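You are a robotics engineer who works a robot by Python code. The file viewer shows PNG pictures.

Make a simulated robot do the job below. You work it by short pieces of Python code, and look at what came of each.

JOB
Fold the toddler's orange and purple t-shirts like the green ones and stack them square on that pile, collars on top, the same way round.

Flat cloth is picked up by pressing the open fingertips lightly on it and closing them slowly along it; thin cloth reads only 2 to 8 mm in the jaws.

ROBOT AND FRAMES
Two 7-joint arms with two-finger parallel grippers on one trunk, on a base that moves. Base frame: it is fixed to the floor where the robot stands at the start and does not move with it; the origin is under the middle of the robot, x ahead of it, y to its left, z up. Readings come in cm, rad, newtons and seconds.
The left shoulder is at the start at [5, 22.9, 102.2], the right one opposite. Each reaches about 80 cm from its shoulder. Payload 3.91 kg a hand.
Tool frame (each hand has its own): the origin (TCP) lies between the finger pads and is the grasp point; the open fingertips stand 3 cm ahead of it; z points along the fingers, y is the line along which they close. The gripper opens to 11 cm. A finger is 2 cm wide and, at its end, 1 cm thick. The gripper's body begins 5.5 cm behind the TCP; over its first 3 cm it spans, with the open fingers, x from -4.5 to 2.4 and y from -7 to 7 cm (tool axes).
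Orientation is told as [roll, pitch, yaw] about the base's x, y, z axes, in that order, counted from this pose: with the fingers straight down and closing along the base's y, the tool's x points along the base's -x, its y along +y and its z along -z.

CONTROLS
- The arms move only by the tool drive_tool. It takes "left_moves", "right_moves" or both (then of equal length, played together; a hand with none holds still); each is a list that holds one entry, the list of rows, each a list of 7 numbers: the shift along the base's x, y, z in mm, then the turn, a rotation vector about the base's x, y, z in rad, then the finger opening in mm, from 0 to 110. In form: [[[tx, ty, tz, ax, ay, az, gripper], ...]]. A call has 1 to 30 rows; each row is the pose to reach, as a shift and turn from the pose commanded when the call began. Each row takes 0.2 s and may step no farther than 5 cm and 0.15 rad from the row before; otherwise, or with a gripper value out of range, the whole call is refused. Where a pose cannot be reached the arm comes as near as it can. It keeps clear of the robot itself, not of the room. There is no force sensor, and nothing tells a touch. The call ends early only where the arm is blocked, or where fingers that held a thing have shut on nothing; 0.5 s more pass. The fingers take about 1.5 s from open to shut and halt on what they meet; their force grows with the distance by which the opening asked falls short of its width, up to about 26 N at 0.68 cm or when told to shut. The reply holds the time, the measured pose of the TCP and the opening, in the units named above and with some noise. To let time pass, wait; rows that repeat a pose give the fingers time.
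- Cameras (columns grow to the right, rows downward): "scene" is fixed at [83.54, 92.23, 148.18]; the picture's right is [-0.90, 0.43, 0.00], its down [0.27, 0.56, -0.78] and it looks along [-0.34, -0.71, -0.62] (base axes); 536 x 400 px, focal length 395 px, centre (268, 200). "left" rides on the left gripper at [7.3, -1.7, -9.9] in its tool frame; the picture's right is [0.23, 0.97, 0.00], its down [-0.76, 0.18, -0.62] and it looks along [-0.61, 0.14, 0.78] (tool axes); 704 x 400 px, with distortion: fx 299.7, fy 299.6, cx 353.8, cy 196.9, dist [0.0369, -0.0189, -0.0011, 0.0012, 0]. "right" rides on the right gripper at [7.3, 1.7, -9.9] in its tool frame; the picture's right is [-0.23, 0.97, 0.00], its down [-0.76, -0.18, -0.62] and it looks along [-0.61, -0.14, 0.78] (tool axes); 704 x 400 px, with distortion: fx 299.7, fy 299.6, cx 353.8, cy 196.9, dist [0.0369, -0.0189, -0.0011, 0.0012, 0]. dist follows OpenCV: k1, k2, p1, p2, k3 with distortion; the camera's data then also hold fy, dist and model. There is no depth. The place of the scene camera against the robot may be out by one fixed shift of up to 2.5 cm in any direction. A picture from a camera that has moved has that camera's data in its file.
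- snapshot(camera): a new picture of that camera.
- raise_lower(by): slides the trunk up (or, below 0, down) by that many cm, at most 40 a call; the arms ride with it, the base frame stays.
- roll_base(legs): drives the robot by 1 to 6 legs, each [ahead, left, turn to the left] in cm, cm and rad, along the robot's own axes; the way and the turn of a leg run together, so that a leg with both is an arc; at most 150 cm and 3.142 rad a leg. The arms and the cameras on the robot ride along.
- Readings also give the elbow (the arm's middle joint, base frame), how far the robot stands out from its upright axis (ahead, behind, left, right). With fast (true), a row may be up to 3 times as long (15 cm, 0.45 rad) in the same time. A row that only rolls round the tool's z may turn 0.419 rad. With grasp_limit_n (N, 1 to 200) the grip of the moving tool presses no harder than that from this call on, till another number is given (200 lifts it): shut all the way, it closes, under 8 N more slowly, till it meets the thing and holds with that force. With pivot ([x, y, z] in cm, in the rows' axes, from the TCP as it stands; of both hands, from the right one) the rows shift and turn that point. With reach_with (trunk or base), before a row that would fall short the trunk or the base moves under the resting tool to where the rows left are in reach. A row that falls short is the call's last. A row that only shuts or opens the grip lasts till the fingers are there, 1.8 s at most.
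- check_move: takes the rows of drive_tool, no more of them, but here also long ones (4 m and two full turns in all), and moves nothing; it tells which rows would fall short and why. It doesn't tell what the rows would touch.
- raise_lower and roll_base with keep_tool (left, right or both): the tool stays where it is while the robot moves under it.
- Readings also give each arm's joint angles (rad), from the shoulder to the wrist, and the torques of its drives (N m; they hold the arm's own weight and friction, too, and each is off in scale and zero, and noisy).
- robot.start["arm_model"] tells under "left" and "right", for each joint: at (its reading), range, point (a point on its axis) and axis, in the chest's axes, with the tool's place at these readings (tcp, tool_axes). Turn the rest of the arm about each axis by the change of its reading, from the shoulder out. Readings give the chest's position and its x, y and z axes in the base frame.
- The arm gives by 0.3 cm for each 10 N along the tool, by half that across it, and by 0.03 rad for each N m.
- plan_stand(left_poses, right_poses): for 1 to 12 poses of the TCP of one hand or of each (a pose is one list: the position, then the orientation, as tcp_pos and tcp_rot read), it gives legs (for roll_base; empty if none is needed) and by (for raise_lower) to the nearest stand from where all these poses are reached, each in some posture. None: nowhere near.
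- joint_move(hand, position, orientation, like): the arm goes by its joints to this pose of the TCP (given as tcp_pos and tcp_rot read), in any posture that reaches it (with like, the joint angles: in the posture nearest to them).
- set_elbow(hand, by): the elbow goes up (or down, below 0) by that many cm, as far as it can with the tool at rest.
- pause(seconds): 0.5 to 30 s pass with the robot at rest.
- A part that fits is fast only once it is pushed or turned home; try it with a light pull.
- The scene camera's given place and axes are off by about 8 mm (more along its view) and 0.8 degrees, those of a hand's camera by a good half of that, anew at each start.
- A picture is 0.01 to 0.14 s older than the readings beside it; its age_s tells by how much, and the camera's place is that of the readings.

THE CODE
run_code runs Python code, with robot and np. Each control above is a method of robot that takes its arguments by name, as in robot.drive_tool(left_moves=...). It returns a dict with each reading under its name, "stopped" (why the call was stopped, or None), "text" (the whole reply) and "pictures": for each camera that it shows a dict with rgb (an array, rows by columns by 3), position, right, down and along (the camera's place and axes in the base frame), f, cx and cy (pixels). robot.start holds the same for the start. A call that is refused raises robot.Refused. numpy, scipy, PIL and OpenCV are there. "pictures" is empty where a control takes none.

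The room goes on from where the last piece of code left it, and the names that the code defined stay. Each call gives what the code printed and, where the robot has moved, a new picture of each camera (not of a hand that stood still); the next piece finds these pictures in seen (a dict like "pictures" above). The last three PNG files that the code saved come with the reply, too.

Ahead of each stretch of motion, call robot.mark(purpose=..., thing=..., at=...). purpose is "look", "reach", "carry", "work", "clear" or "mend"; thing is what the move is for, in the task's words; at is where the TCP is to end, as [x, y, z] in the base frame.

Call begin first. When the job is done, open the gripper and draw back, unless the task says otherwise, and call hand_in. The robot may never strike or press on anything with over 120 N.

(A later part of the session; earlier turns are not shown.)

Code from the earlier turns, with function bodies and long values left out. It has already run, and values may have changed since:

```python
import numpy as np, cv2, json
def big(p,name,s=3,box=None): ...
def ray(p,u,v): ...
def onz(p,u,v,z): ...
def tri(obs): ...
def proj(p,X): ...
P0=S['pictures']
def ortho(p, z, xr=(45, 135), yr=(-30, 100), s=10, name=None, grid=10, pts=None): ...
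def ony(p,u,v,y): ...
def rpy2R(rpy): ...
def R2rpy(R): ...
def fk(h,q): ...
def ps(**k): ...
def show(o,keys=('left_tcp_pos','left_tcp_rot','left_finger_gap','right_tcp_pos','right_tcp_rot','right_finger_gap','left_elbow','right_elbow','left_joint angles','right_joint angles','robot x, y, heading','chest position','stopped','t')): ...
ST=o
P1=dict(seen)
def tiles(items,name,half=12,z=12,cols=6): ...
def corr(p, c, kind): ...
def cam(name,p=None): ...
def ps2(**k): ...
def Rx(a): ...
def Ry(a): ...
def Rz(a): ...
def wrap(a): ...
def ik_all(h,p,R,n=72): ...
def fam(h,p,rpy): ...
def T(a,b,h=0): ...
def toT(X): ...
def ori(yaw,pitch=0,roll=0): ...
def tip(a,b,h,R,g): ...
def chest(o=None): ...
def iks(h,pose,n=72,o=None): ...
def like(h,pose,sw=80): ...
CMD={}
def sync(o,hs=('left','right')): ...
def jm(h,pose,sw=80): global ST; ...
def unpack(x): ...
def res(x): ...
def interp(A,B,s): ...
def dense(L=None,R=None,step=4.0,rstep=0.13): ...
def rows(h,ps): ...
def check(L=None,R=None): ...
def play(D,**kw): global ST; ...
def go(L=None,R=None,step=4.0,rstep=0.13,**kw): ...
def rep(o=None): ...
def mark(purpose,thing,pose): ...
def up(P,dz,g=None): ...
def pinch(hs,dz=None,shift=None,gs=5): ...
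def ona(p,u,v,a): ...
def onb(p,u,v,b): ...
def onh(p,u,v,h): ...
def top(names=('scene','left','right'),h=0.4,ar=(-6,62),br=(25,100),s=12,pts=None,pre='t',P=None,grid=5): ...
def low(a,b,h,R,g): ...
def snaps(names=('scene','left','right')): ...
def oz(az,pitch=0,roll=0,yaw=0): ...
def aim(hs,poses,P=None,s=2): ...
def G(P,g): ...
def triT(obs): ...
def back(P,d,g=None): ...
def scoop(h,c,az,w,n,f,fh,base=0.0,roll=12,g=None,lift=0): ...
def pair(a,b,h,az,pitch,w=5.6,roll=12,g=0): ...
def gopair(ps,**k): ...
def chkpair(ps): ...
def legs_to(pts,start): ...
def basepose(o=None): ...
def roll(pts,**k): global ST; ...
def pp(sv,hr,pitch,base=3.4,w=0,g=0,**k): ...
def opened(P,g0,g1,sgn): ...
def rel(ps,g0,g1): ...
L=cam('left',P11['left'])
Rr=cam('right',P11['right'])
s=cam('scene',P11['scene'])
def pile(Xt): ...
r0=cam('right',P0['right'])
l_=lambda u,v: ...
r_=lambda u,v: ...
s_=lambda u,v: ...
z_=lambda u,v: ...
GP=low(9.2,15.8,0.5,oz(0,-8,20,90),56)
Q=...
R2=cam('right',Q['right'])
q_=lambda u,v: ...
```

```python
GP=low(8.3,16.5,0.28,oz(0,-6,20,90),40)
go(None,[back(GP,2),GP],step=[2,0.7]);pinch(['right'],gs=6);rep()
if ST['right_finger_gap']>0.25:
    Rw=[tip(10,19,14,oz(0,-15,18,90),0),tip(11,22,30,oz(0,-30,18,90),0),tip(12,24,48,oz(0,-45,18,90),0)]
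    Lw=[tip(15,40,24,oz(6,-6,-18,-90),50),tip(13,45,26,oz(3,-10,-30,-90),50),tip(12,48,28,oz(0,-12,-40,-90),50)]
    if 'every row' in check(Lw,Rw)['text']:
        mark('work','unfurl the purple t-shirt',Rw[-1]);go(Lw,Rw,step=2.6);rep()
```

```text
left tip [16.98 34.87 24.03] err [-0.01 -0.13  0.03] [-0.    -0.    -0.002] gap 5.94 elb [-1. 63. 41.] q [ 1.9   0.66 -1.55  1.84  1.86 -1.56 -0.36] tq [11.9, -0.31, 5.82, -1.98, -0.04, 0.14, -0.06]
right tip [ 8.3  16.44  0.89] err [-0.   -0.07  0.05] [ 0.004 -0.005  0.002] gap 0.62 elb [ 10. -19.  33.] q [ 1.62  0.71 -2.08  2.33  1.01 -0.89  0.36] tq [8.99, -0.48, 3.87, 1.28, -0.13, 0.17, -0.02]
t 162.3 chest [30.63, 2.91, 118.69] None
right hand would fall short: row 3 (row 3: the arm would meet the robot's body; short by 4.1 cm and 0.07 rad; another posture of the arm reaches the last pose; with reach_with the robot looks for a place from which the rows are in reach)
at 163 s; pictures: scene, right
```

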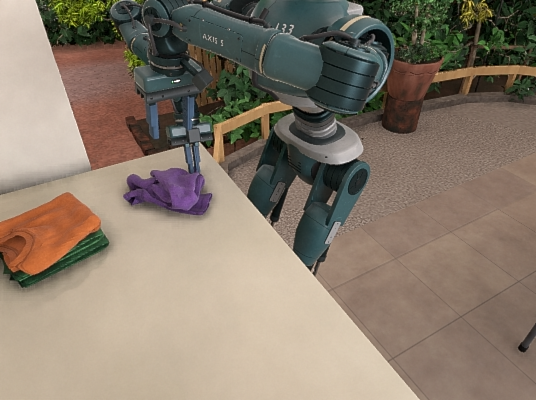

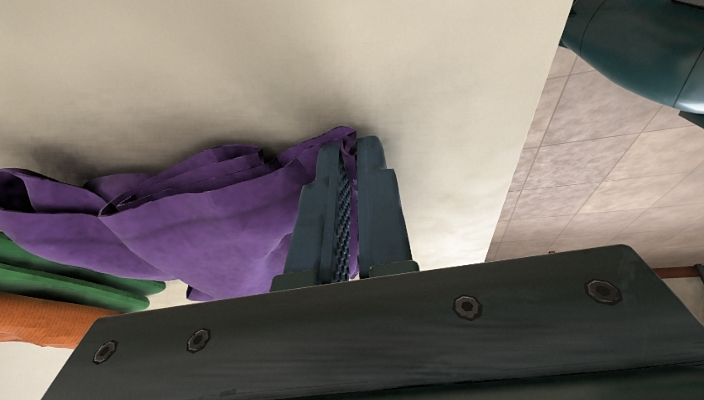

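```python
Rw=[tip(10,19,14,oz(0,-12,25,90),0),tip(12,22,30,oz(0,-18,38,90),0),tip(15,24,48,oz(0,-22,52,90),0)]
Lw=[tip(15,40,24,oz(6,-6,-18,-90),50),tip(14,45,26,oz(3,-10,-30,-90),50),tip(14,48,28,oz(0,-12,-42,-90),50)]
if 'every row' in check(Lw,Rw)['text']:
    mark('work','unfurl the purple t-shirt',Rw[-1]);go(Lw,Rw,step=2.6);rep()
```

```text
every row is in reach
left tip [14.01 47.93 28.01] err [ 0.02 -0.08  0.02] [ 0.002  0.003 -0.004] gap 4.89 elb [-17.  73.  34.] q [ 1.72  1.31 -1.38  1.87  2.25 -1.35 -1.02] tq [8.26, -1.35, 5.84, -0.93, 0.32, 0.51, -0.01]
right tip [15.01 23.91 47.95] err [ 0.02 -0.09 -0.05] [-0.    -0.002 -0.   ] gap 0.54 elb [  4. -20.  49.] q [ 2.28  0.73 -1.4   1.93  1.93 -1.05  0.18] tq [9.52, -1.27, 4.67, -3.6, -0.49, 0.94, 0.01]
t 171.1 chest [30.64, 2.91, 118.54] None
at 171 s; pictures: scene, right, left
```

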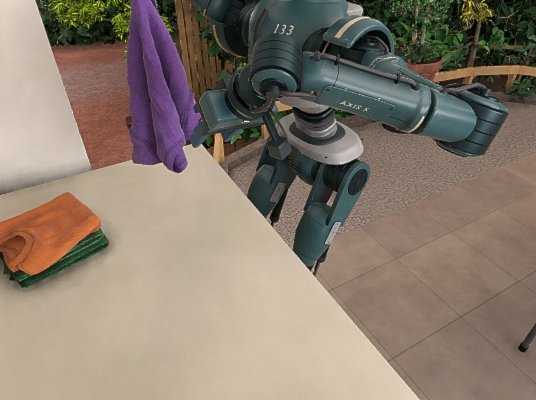

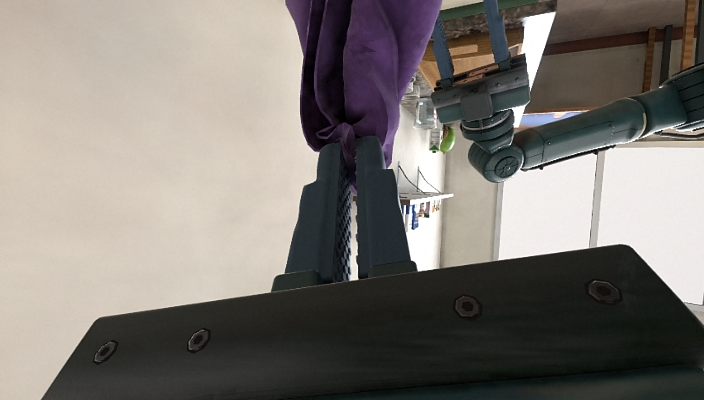

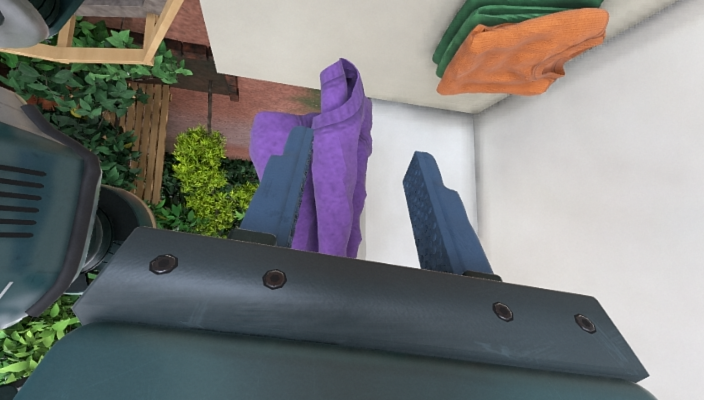

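```python
robot.mark(purpose='carry',thing='purple t-shirt to the free part of the table',at=[66.,55.,135.])
roll([(22.5,20,0.06),(22.5,38,0.06),(28,50,0.06)]);rep()
P13=snaps();big(P13['scene'],'c.png',4,(120,0,400,330))
```

```text
base [27.74  50.18   0.062] None
left tip [17.38 90.01 28.04] err [0. 0. 0.] [0. 0. 0.] gap 4.89 elb [-10. 119.  35.] q [ 1.72  1.31 -1.38  1.86  2.25 -1.35 -1.02] tq [8.29, -0.97, 5.88, -1.04, 0.29, 0.53, -0.01]
right tip [15.3  66.05 48.  ] err [0. 0. 0.] [0. 0. 0.] gap 0.54 elb [-1. 24. 49.] q [ 2.28  0.73 -1.4   1.93  1.93 -1.05  0.18] tq [8.55, -1.13, 4.85, -3.47, -0.44, 0.94, -0.01]
t 176.7 chest [27.74, 50.18, 118.55] None
at 177 s; pictures: scene, right, left, c.png
```

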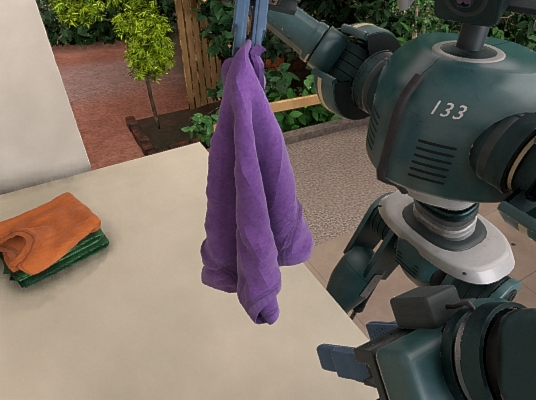

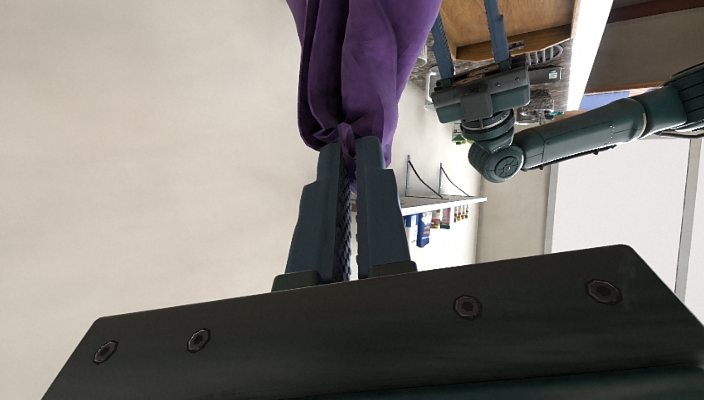

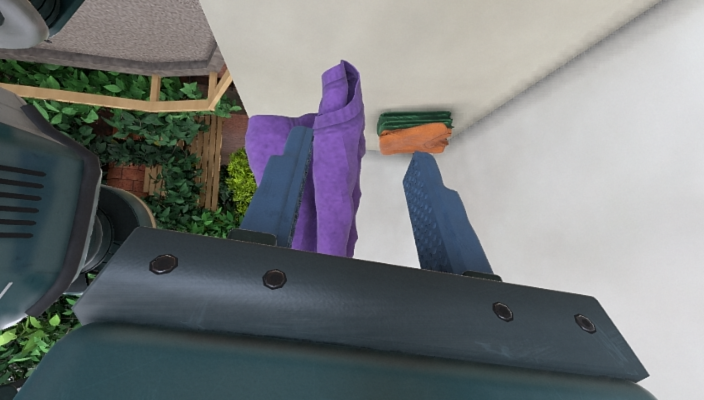

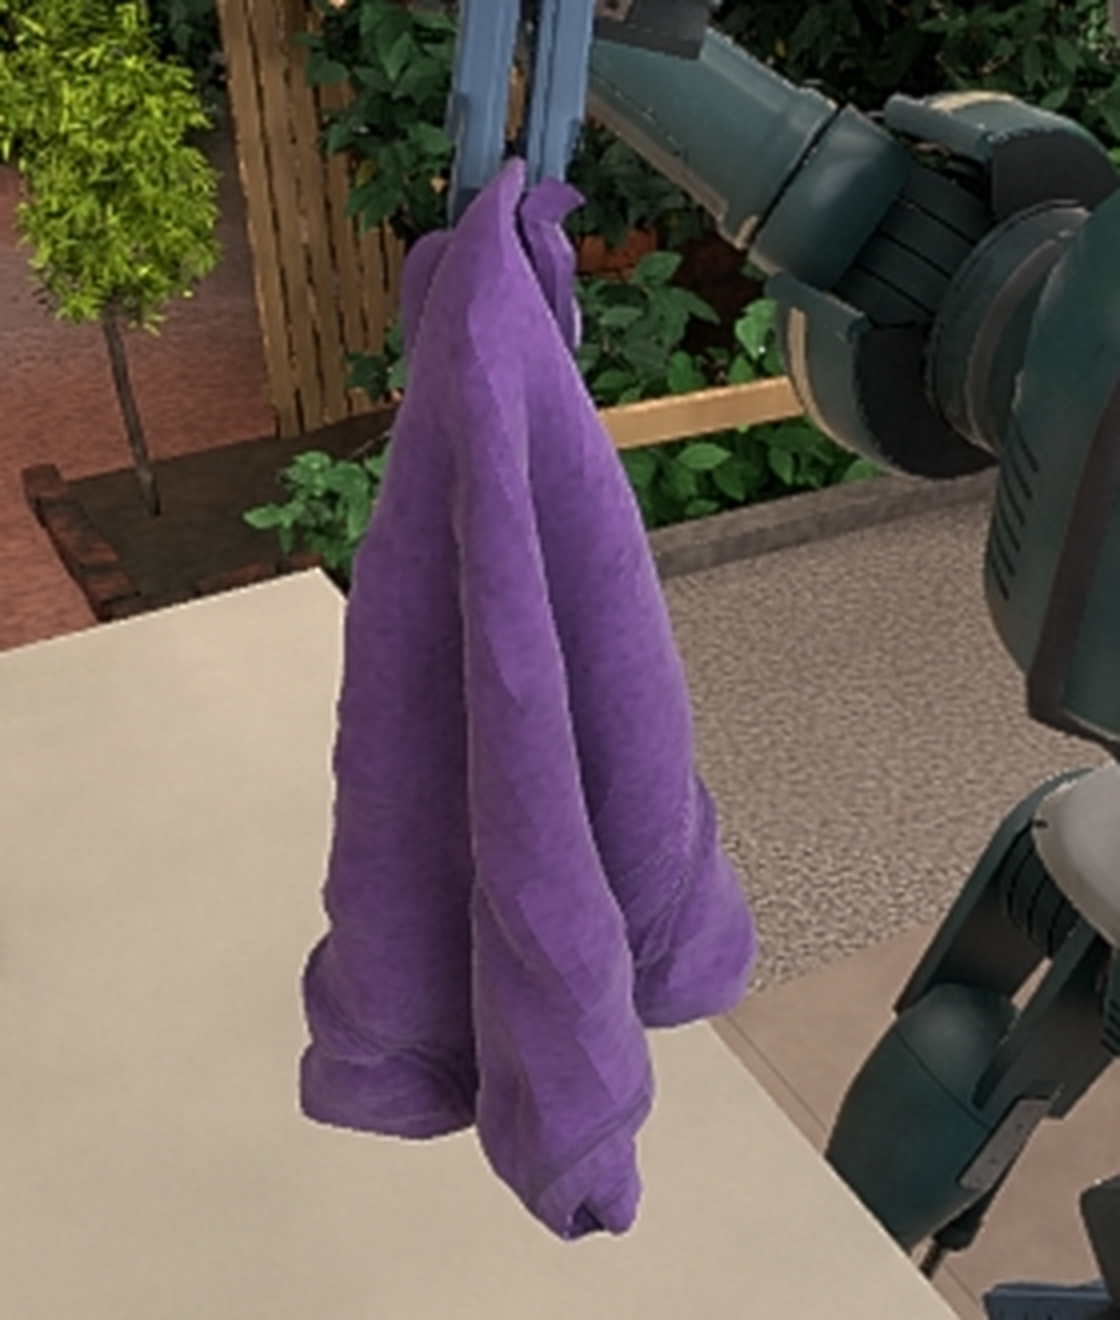

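```python
big(P13['left'],'a.png',7,(235,45,390,215));big(P13['right'],'b.png',6,(275,0,455,200));big(P13['scene'],'c.png',10,(195,225,320,335))
```

```text
at 177 s; pictures: a.png, b.png, c.png
```

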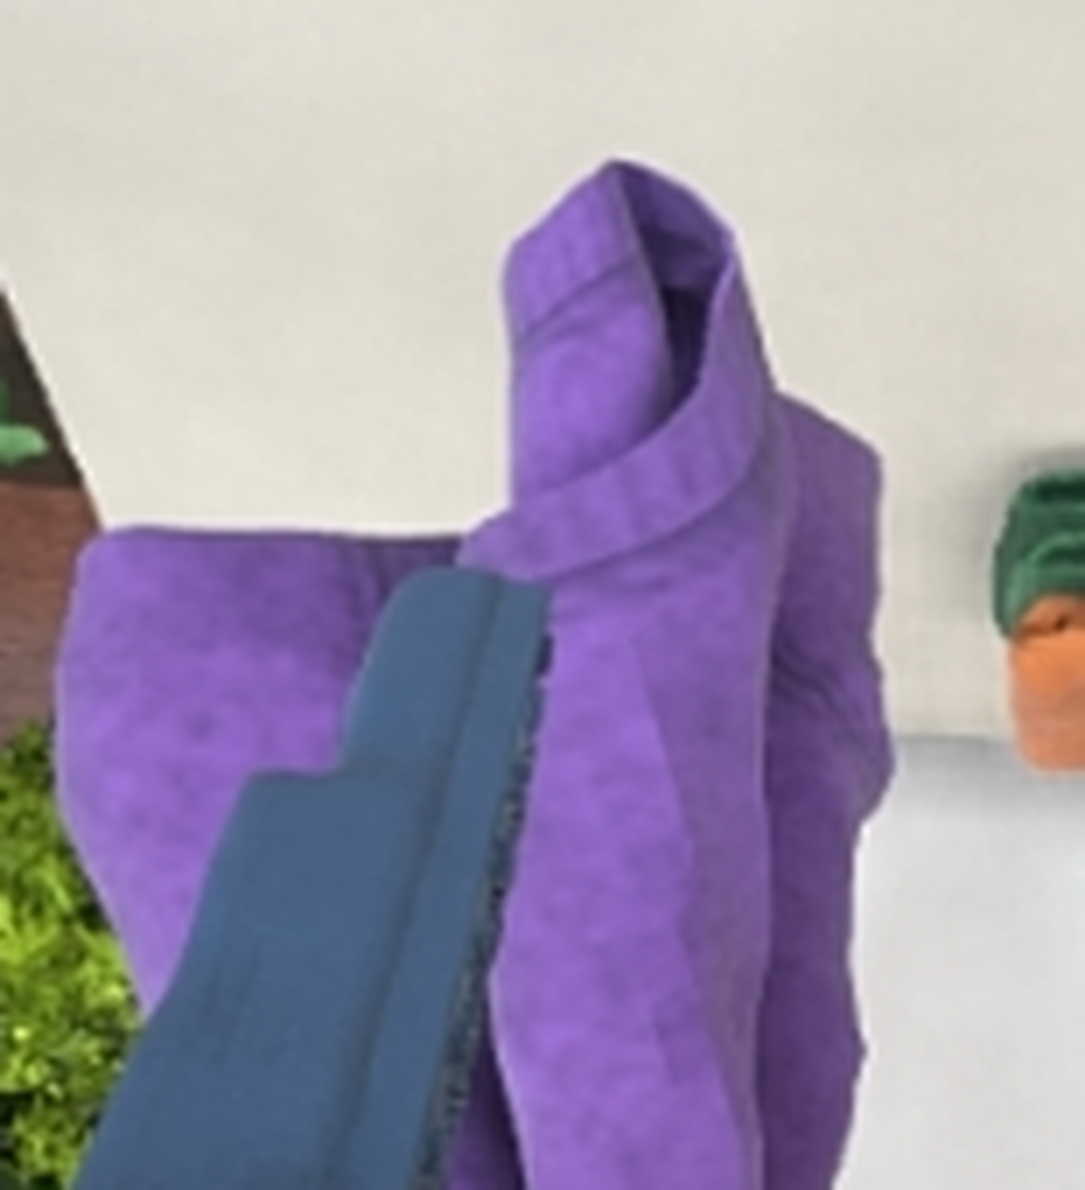

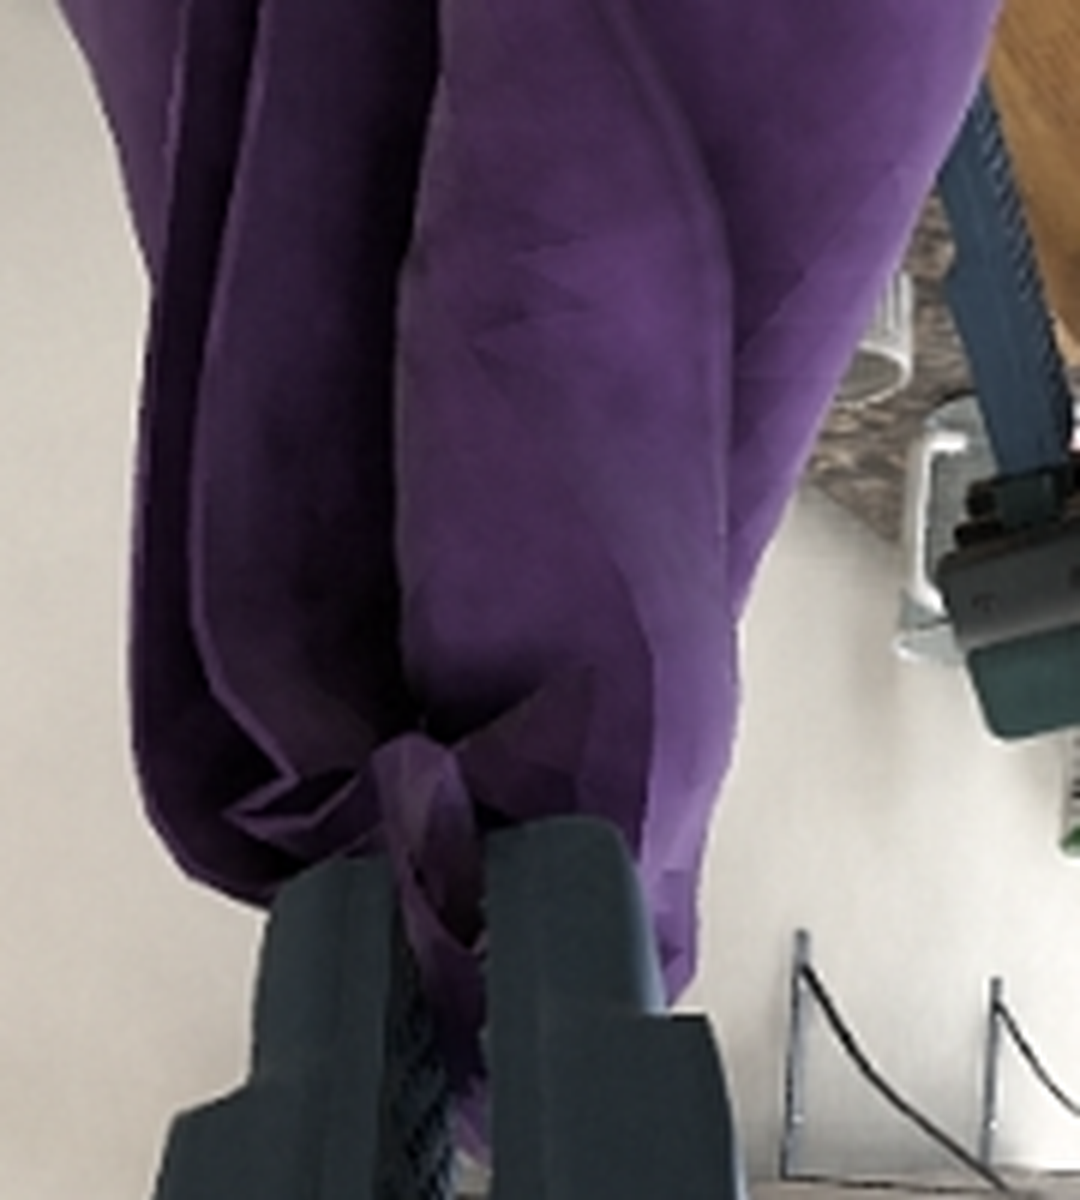

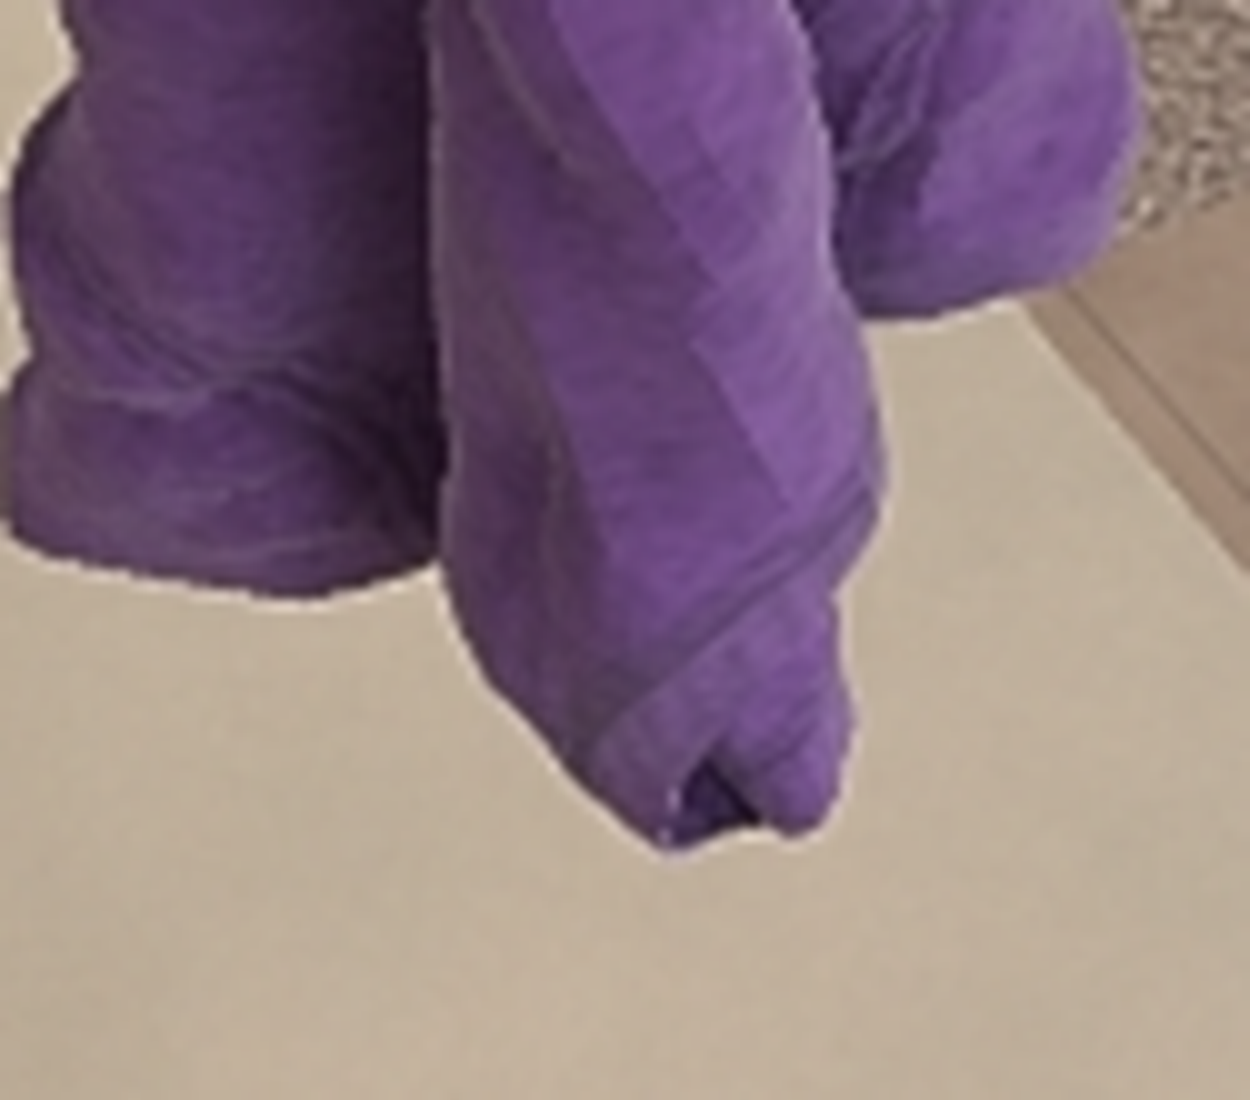

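```python
L=cam('left',P13['left']);Rr=cam('right',P13['right']);s=cam('scene',P13['scene'])
print('tab',triT([(s,120+578/4-.5,200/4-.5),(Rr,275+692/6-.5,975/6-.5)]))
print('tab2',triT([(s,120+552/4-.5,183/4-.5),(Rr,275+670/6-.5,1000/6-.5)]))
print('fingertips',[toT(CMD['right'][0]+CMD['right'][1]@[x,y,3]).round(1) for x in(-1,1) for y in(-1.2,1.2)])
for x in(-1,1):
    for y in(-1.2,1.2): print(np.round(proj(s,CMD['right'][0]+CMD['right'][1]@[x,y,3]),1))
print('neck',triT([(s,195+670/10,225+850/10),(L,235+735/7,45+240/7)]))
big(P13['scene'],'c.png',14,(215,15,295,110))
```

```text
tab (array([13.2, 66.5, 48.2]), [0.23, 0.23])
tab2 (array([13.2, 65.5, 48.4]), [0.03, 0.03])
fingertips [array([16.4, 66.2, 49.1]), array([14.3, 67.2, 48.5]), array([16.3, 64.9, 47.5]), array([14.2, 65.9, 46.9])]
[232.8  44.7]
[255.5  49.8]
[230.1  56.4]
[251.9  61.1]
neck (array([17.9, 74.5, 15.2]), [0.09, 0.09])
at 177 s; pictures: c.png
```

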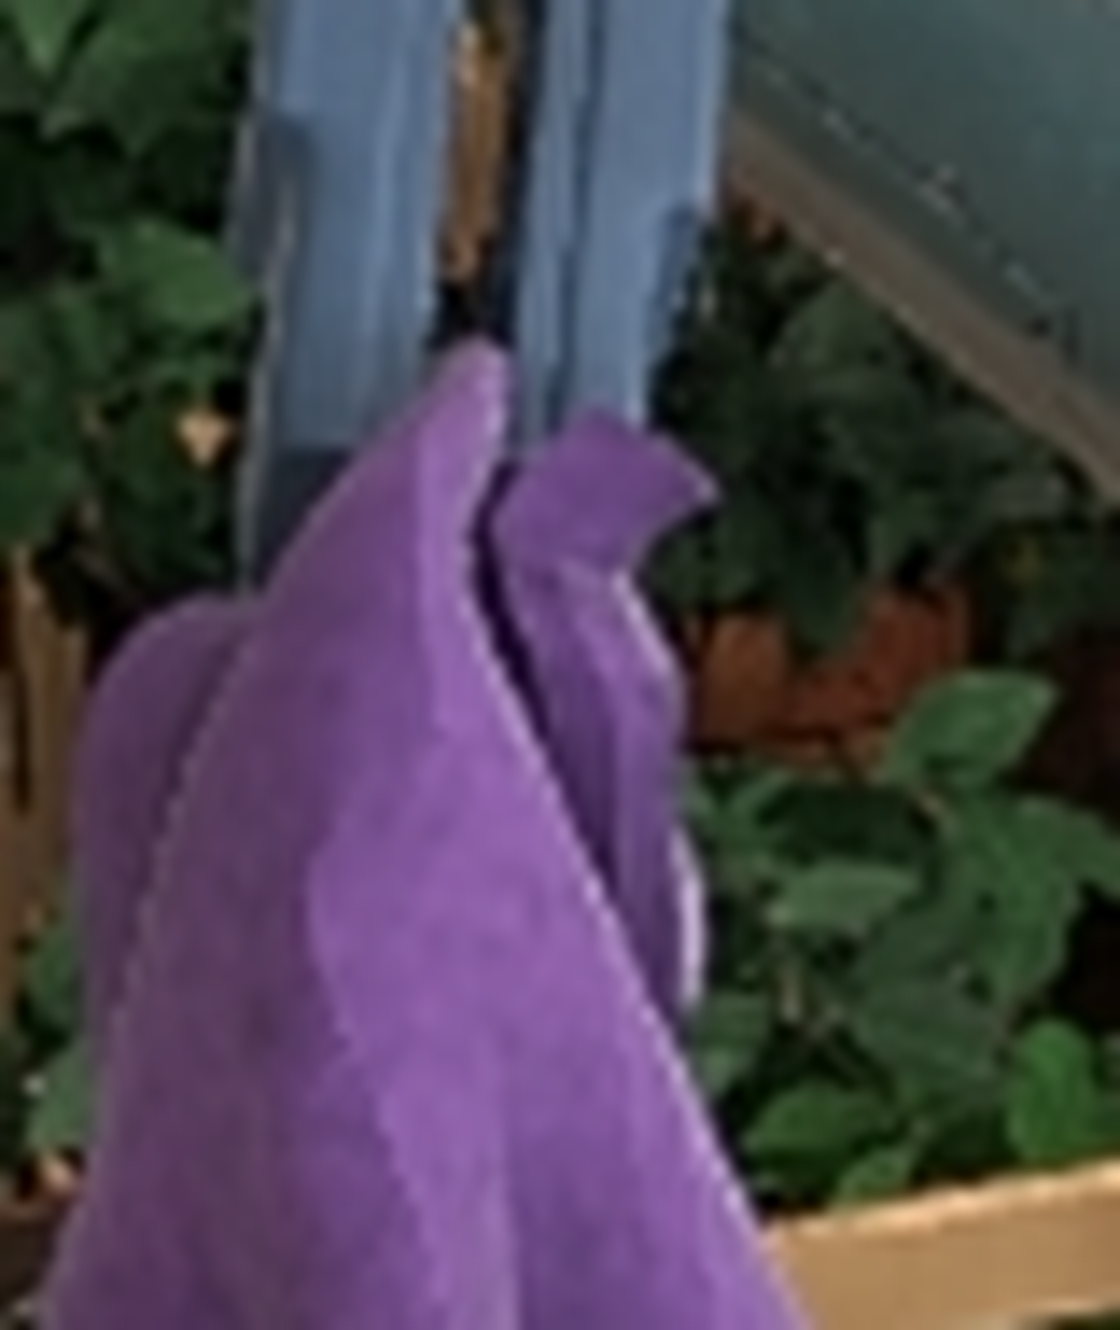

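```python
Rold=CMD['right'][1]
R1=tip(21,61,45,Rz(np.radians(-30))@Rold,0);R2_=tip(27,56,42,Rz(np.radians(-60))@Rold,0)
LG=tip(25.8,56.2,37,oz(-60,-80,0,0),40)
Lw=[tip(17,80,31,oz(-30,-50,-30,-55),45),back(LG,11)]
o=check(Lw+[LG],[R1,R2_,R2_])
if 'every row' in o['text']:
    mark('reach','side seam of the purple t-shirt',LG);go(Lw,[R1,R2_],step=2.5,rstep=0.14);rep()
    P14=snaps();big(P14['scene'],'c.png',5,(60,20,320,340))
```

```text
every row is in reach
left tip [20.44 65.68 38.89] err [ 0.04  0.1  -0.03] [-0.006  0.001  0.004] gap 4.0 elb [  1. 112.  36.] q [ 1.72  0.9  -1.36  2.2   1.18 -0.47  0.66] tq [9.49, 0.36, 5.96, -1.7, -0.3, 0.83, -0.1]
right tip [27.03 56.1  41.98] err [ 0.03  0.1  -0.01] [-0.001  0.004  0.003] gap 0.51 elb [-1. 29. 53.] q [ 2.43  0.54 -1.8   1.9   1.38 -1.4   1.16] tq [10.0, 0.0, 4.9, -3.5, -0.89, 0.1, -0.03]
t 184.2 chest [27.78, 50.28, 118.51] None
at 185 s; pictures: scene, right, left, c.png
```

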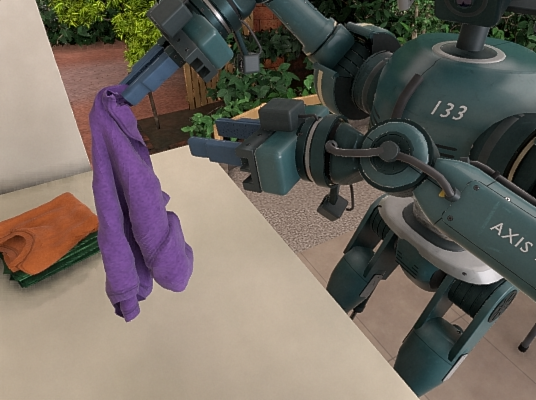

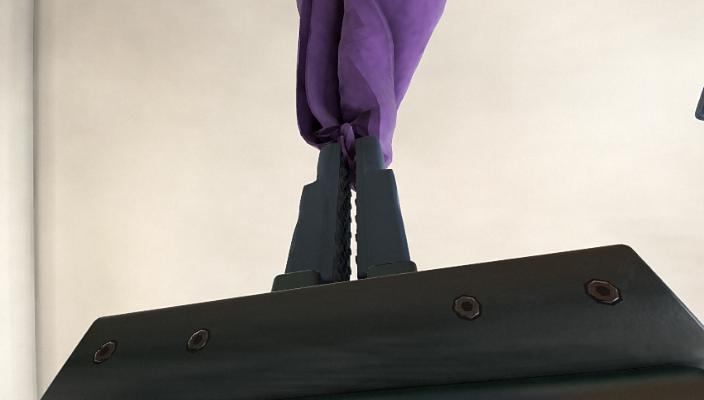

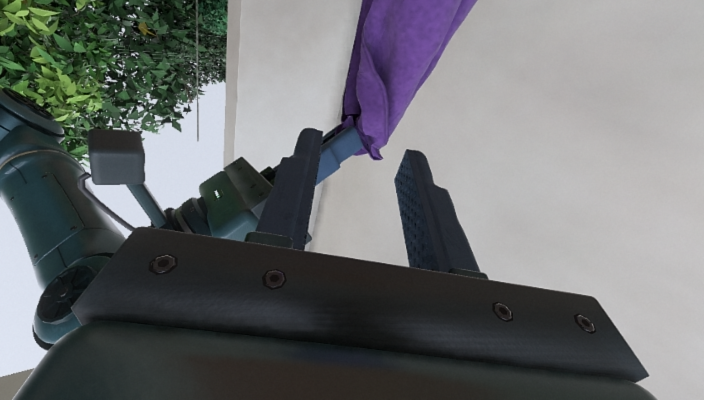

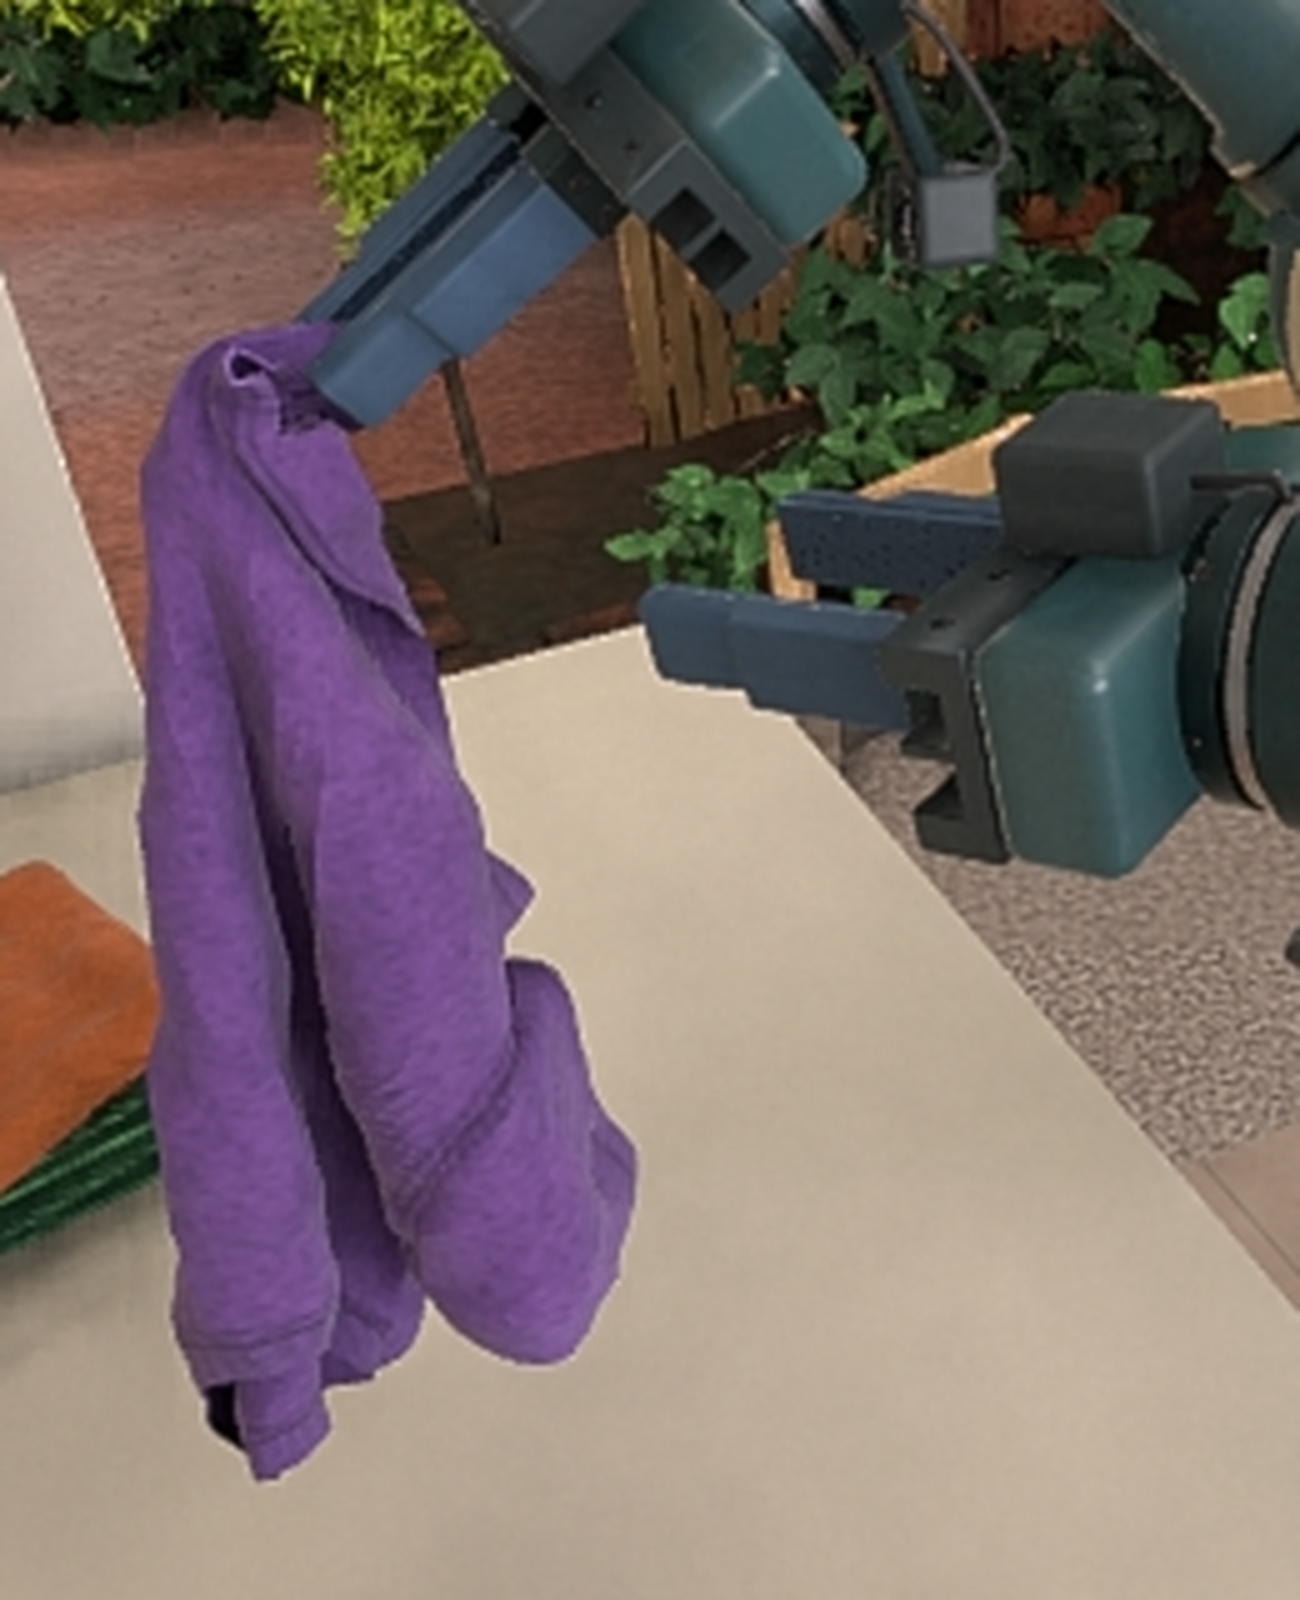

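```python
big(P14['left'],'a.png',7,(320,0,490,175));big(P14['right'],'b.png',6,(275,0,455,200));big(P14['scene'],'c.png',12,(80,70,180,170))
L=cam('left',P14['left']);Rr=cam('right',P14['right']);s=cam('scene',P14['scene'])
print([toT(CMD['right'][0]+CMD['right'][1]@[x,y,3]).round(1) for x in(-1,1) for y in(-1.2,1.2)])
for x in(-1,1):
    for y in(-1.2,1.2): X_=CMD['right'][0]+CMD['right'][1]@[x,y,3];print(np.round(proj(s,X_),1),np.round(proj(L,X_),1))
```

```text
[array([27.7, 55.1, 43.1]), array([27.5, 57.4, 42.5]), array([26.5, 54.6, 41.5]), array([26.3, 56.9, 40.9])]
[112.5  84.9] [353.7 148. ]
[119.5  95.9] [366.9 152.7]
[124.  94.] [344.8 129.8]
[131.1 104.9] [357.9 133.4]
at 185 s; pictures: a.png, b.png, c.png
```

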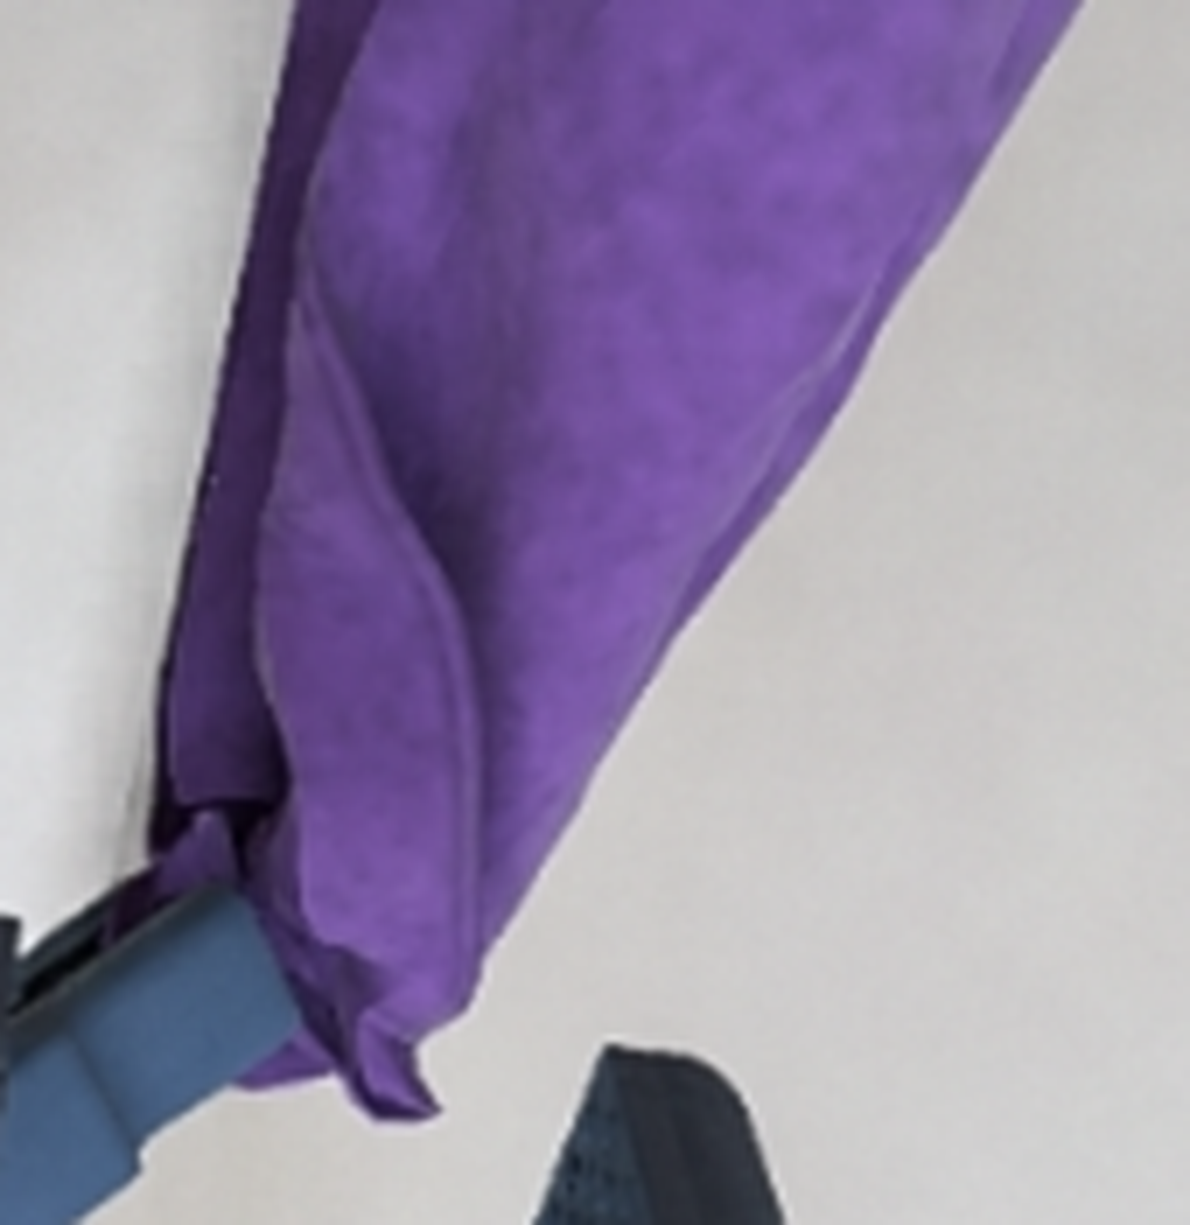

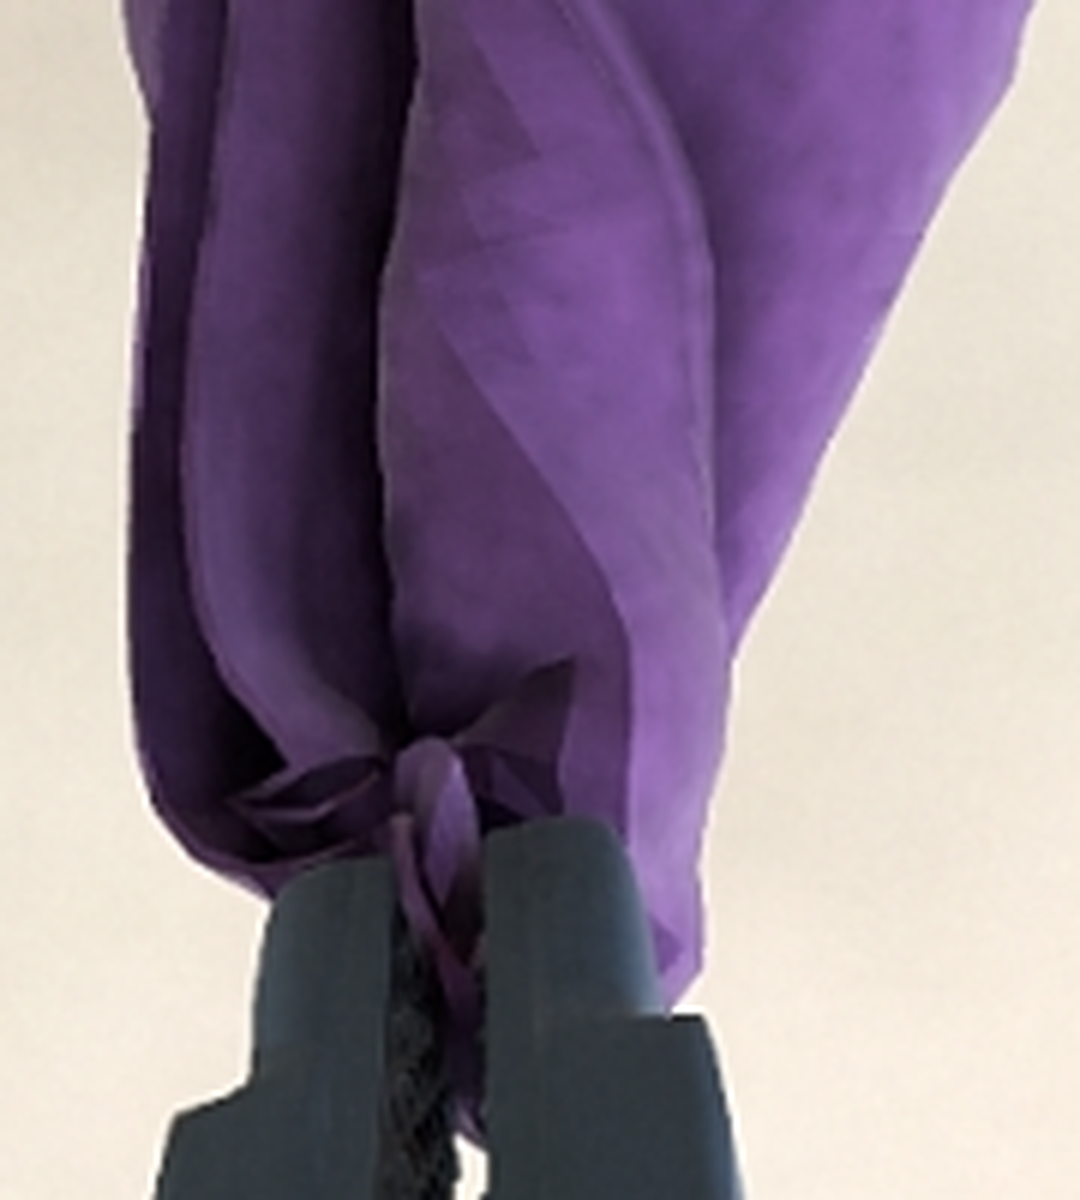

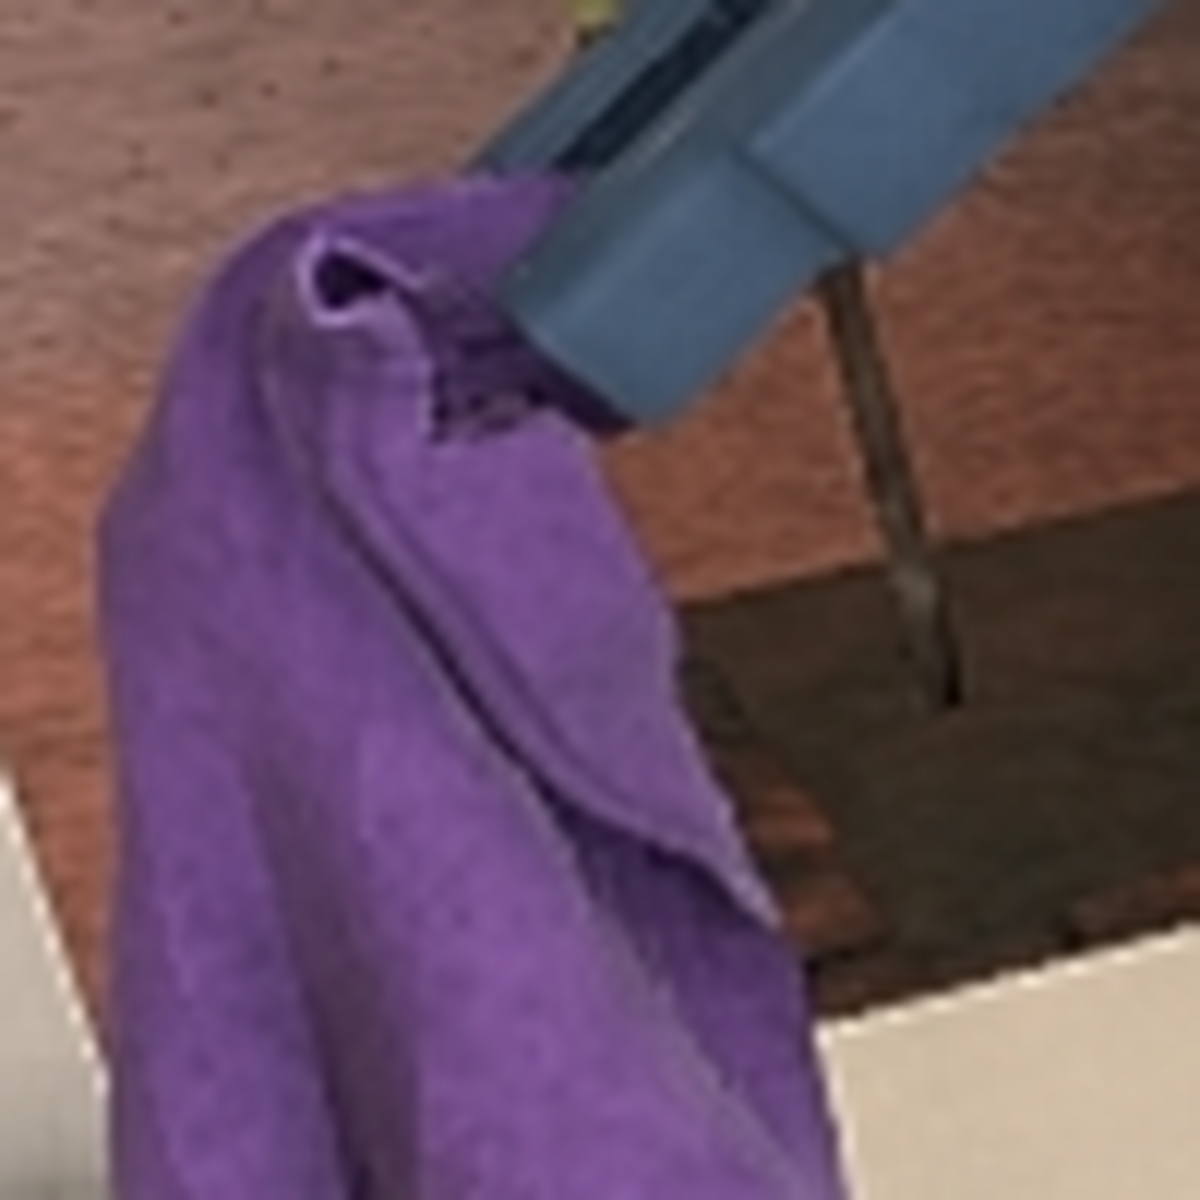

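```python
l_=lambda u,v:(L,320+u/7-.5,v/7-.5);r_=lambda u,v:(Rr,275+u/6-.5,v/6-.5);s_=lambda u,v:(s,80+u/12-.5,70+v/12-.5)
print('tab',triT([s_(310,275),l_(432,1110)]))
print('seam1',triT([s_(335,480),l_(476,900)]))
print('seam2',triT([s_(570,790),l_(455,610),r_(705,250)]))
print('seam3',triT([s_(778,920),l_(300,300)]))
print('fold',triT([s_(675,630),l_(262,600),r_(382,300)]))
print('crease',triT([s_(435,435),l_(345,945),r_(570,665)]))
print('cone left',triT([s_(100,520),l_(600,760)]))
print('tip H2?',[onb(s,60+535/5,20+885/5,b) for b in(46,49,52)])
```

```text
tab (array([29. , 57.5, 43.1]), [0.2, 0.2])
seam1 (array([29.3, 56.7, 40.6]), [0.32, 0.32])
seam2 (array([27.5, 57.4, 36.8]), [0.51, 0.06, 0.51])
seam3 (array([25.7, 55.6, 34.2]), [0.01, 0.01])
fold (array([26.1, 55.3, 37.5]), [0.28, 0.2, 0.13])
crease (array([27.7, 56.7, 40.6]), [0.6, 0.52, 0.99])
cone left (array([31.7, 55.2, 39.5]), [0.89, 0.89])
tip H2? [array([22.2, 46. , 17.6]), array([22.7, 49. , 19.9]), array([23.3, 52. , 22.2])]
at 185 s; pictures: none, as the robot has not moved
```

```python
LG=tip(27.4,55.3,37.4,oz(-60,-80,0,0),42)
if 'every row' in check([LG],None)['text']:
    mark('reach','side seam of the purple t-shirt',LG)
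    go([back(LG,4),LG],None,step=[2.5,1.2]);pinch(['left'],gs=8);rep()
    P15=snaps();big(P15['scene'],'c.png',8,(70,60,220,190))
```

```text
every row is in reach
left tip [27.43 55.38 37.34] err [ 0.02  0.08 -0.07] [-0.004 -0.001  0.   ] gap 0.35 elb [  8. 102.  35.] q [ 1.64  0.5  -1.38  1.84  0.99 -0.48  0.7 ] tq [12.99, 0.23, 6.78, -0.87, -0.27, 0.82, -0.06]
right tip [27.03 56.11 41.97] err [ 0.03  0.1  -0.02] [-0.001  0.004  0.004] gap 0.51 elb [-1. 29. 53.] q [ 2.43  0.54 -1.8   1.9   1.38 -1.4   1.16] tq [10.02, -0.7, 4.81, -3.96, -1.01, 0.12, -0.01]
t 197.1 chest [27.79, 50.28, 118.51] None
at 197 s; pictures: scene, left, c.png
```

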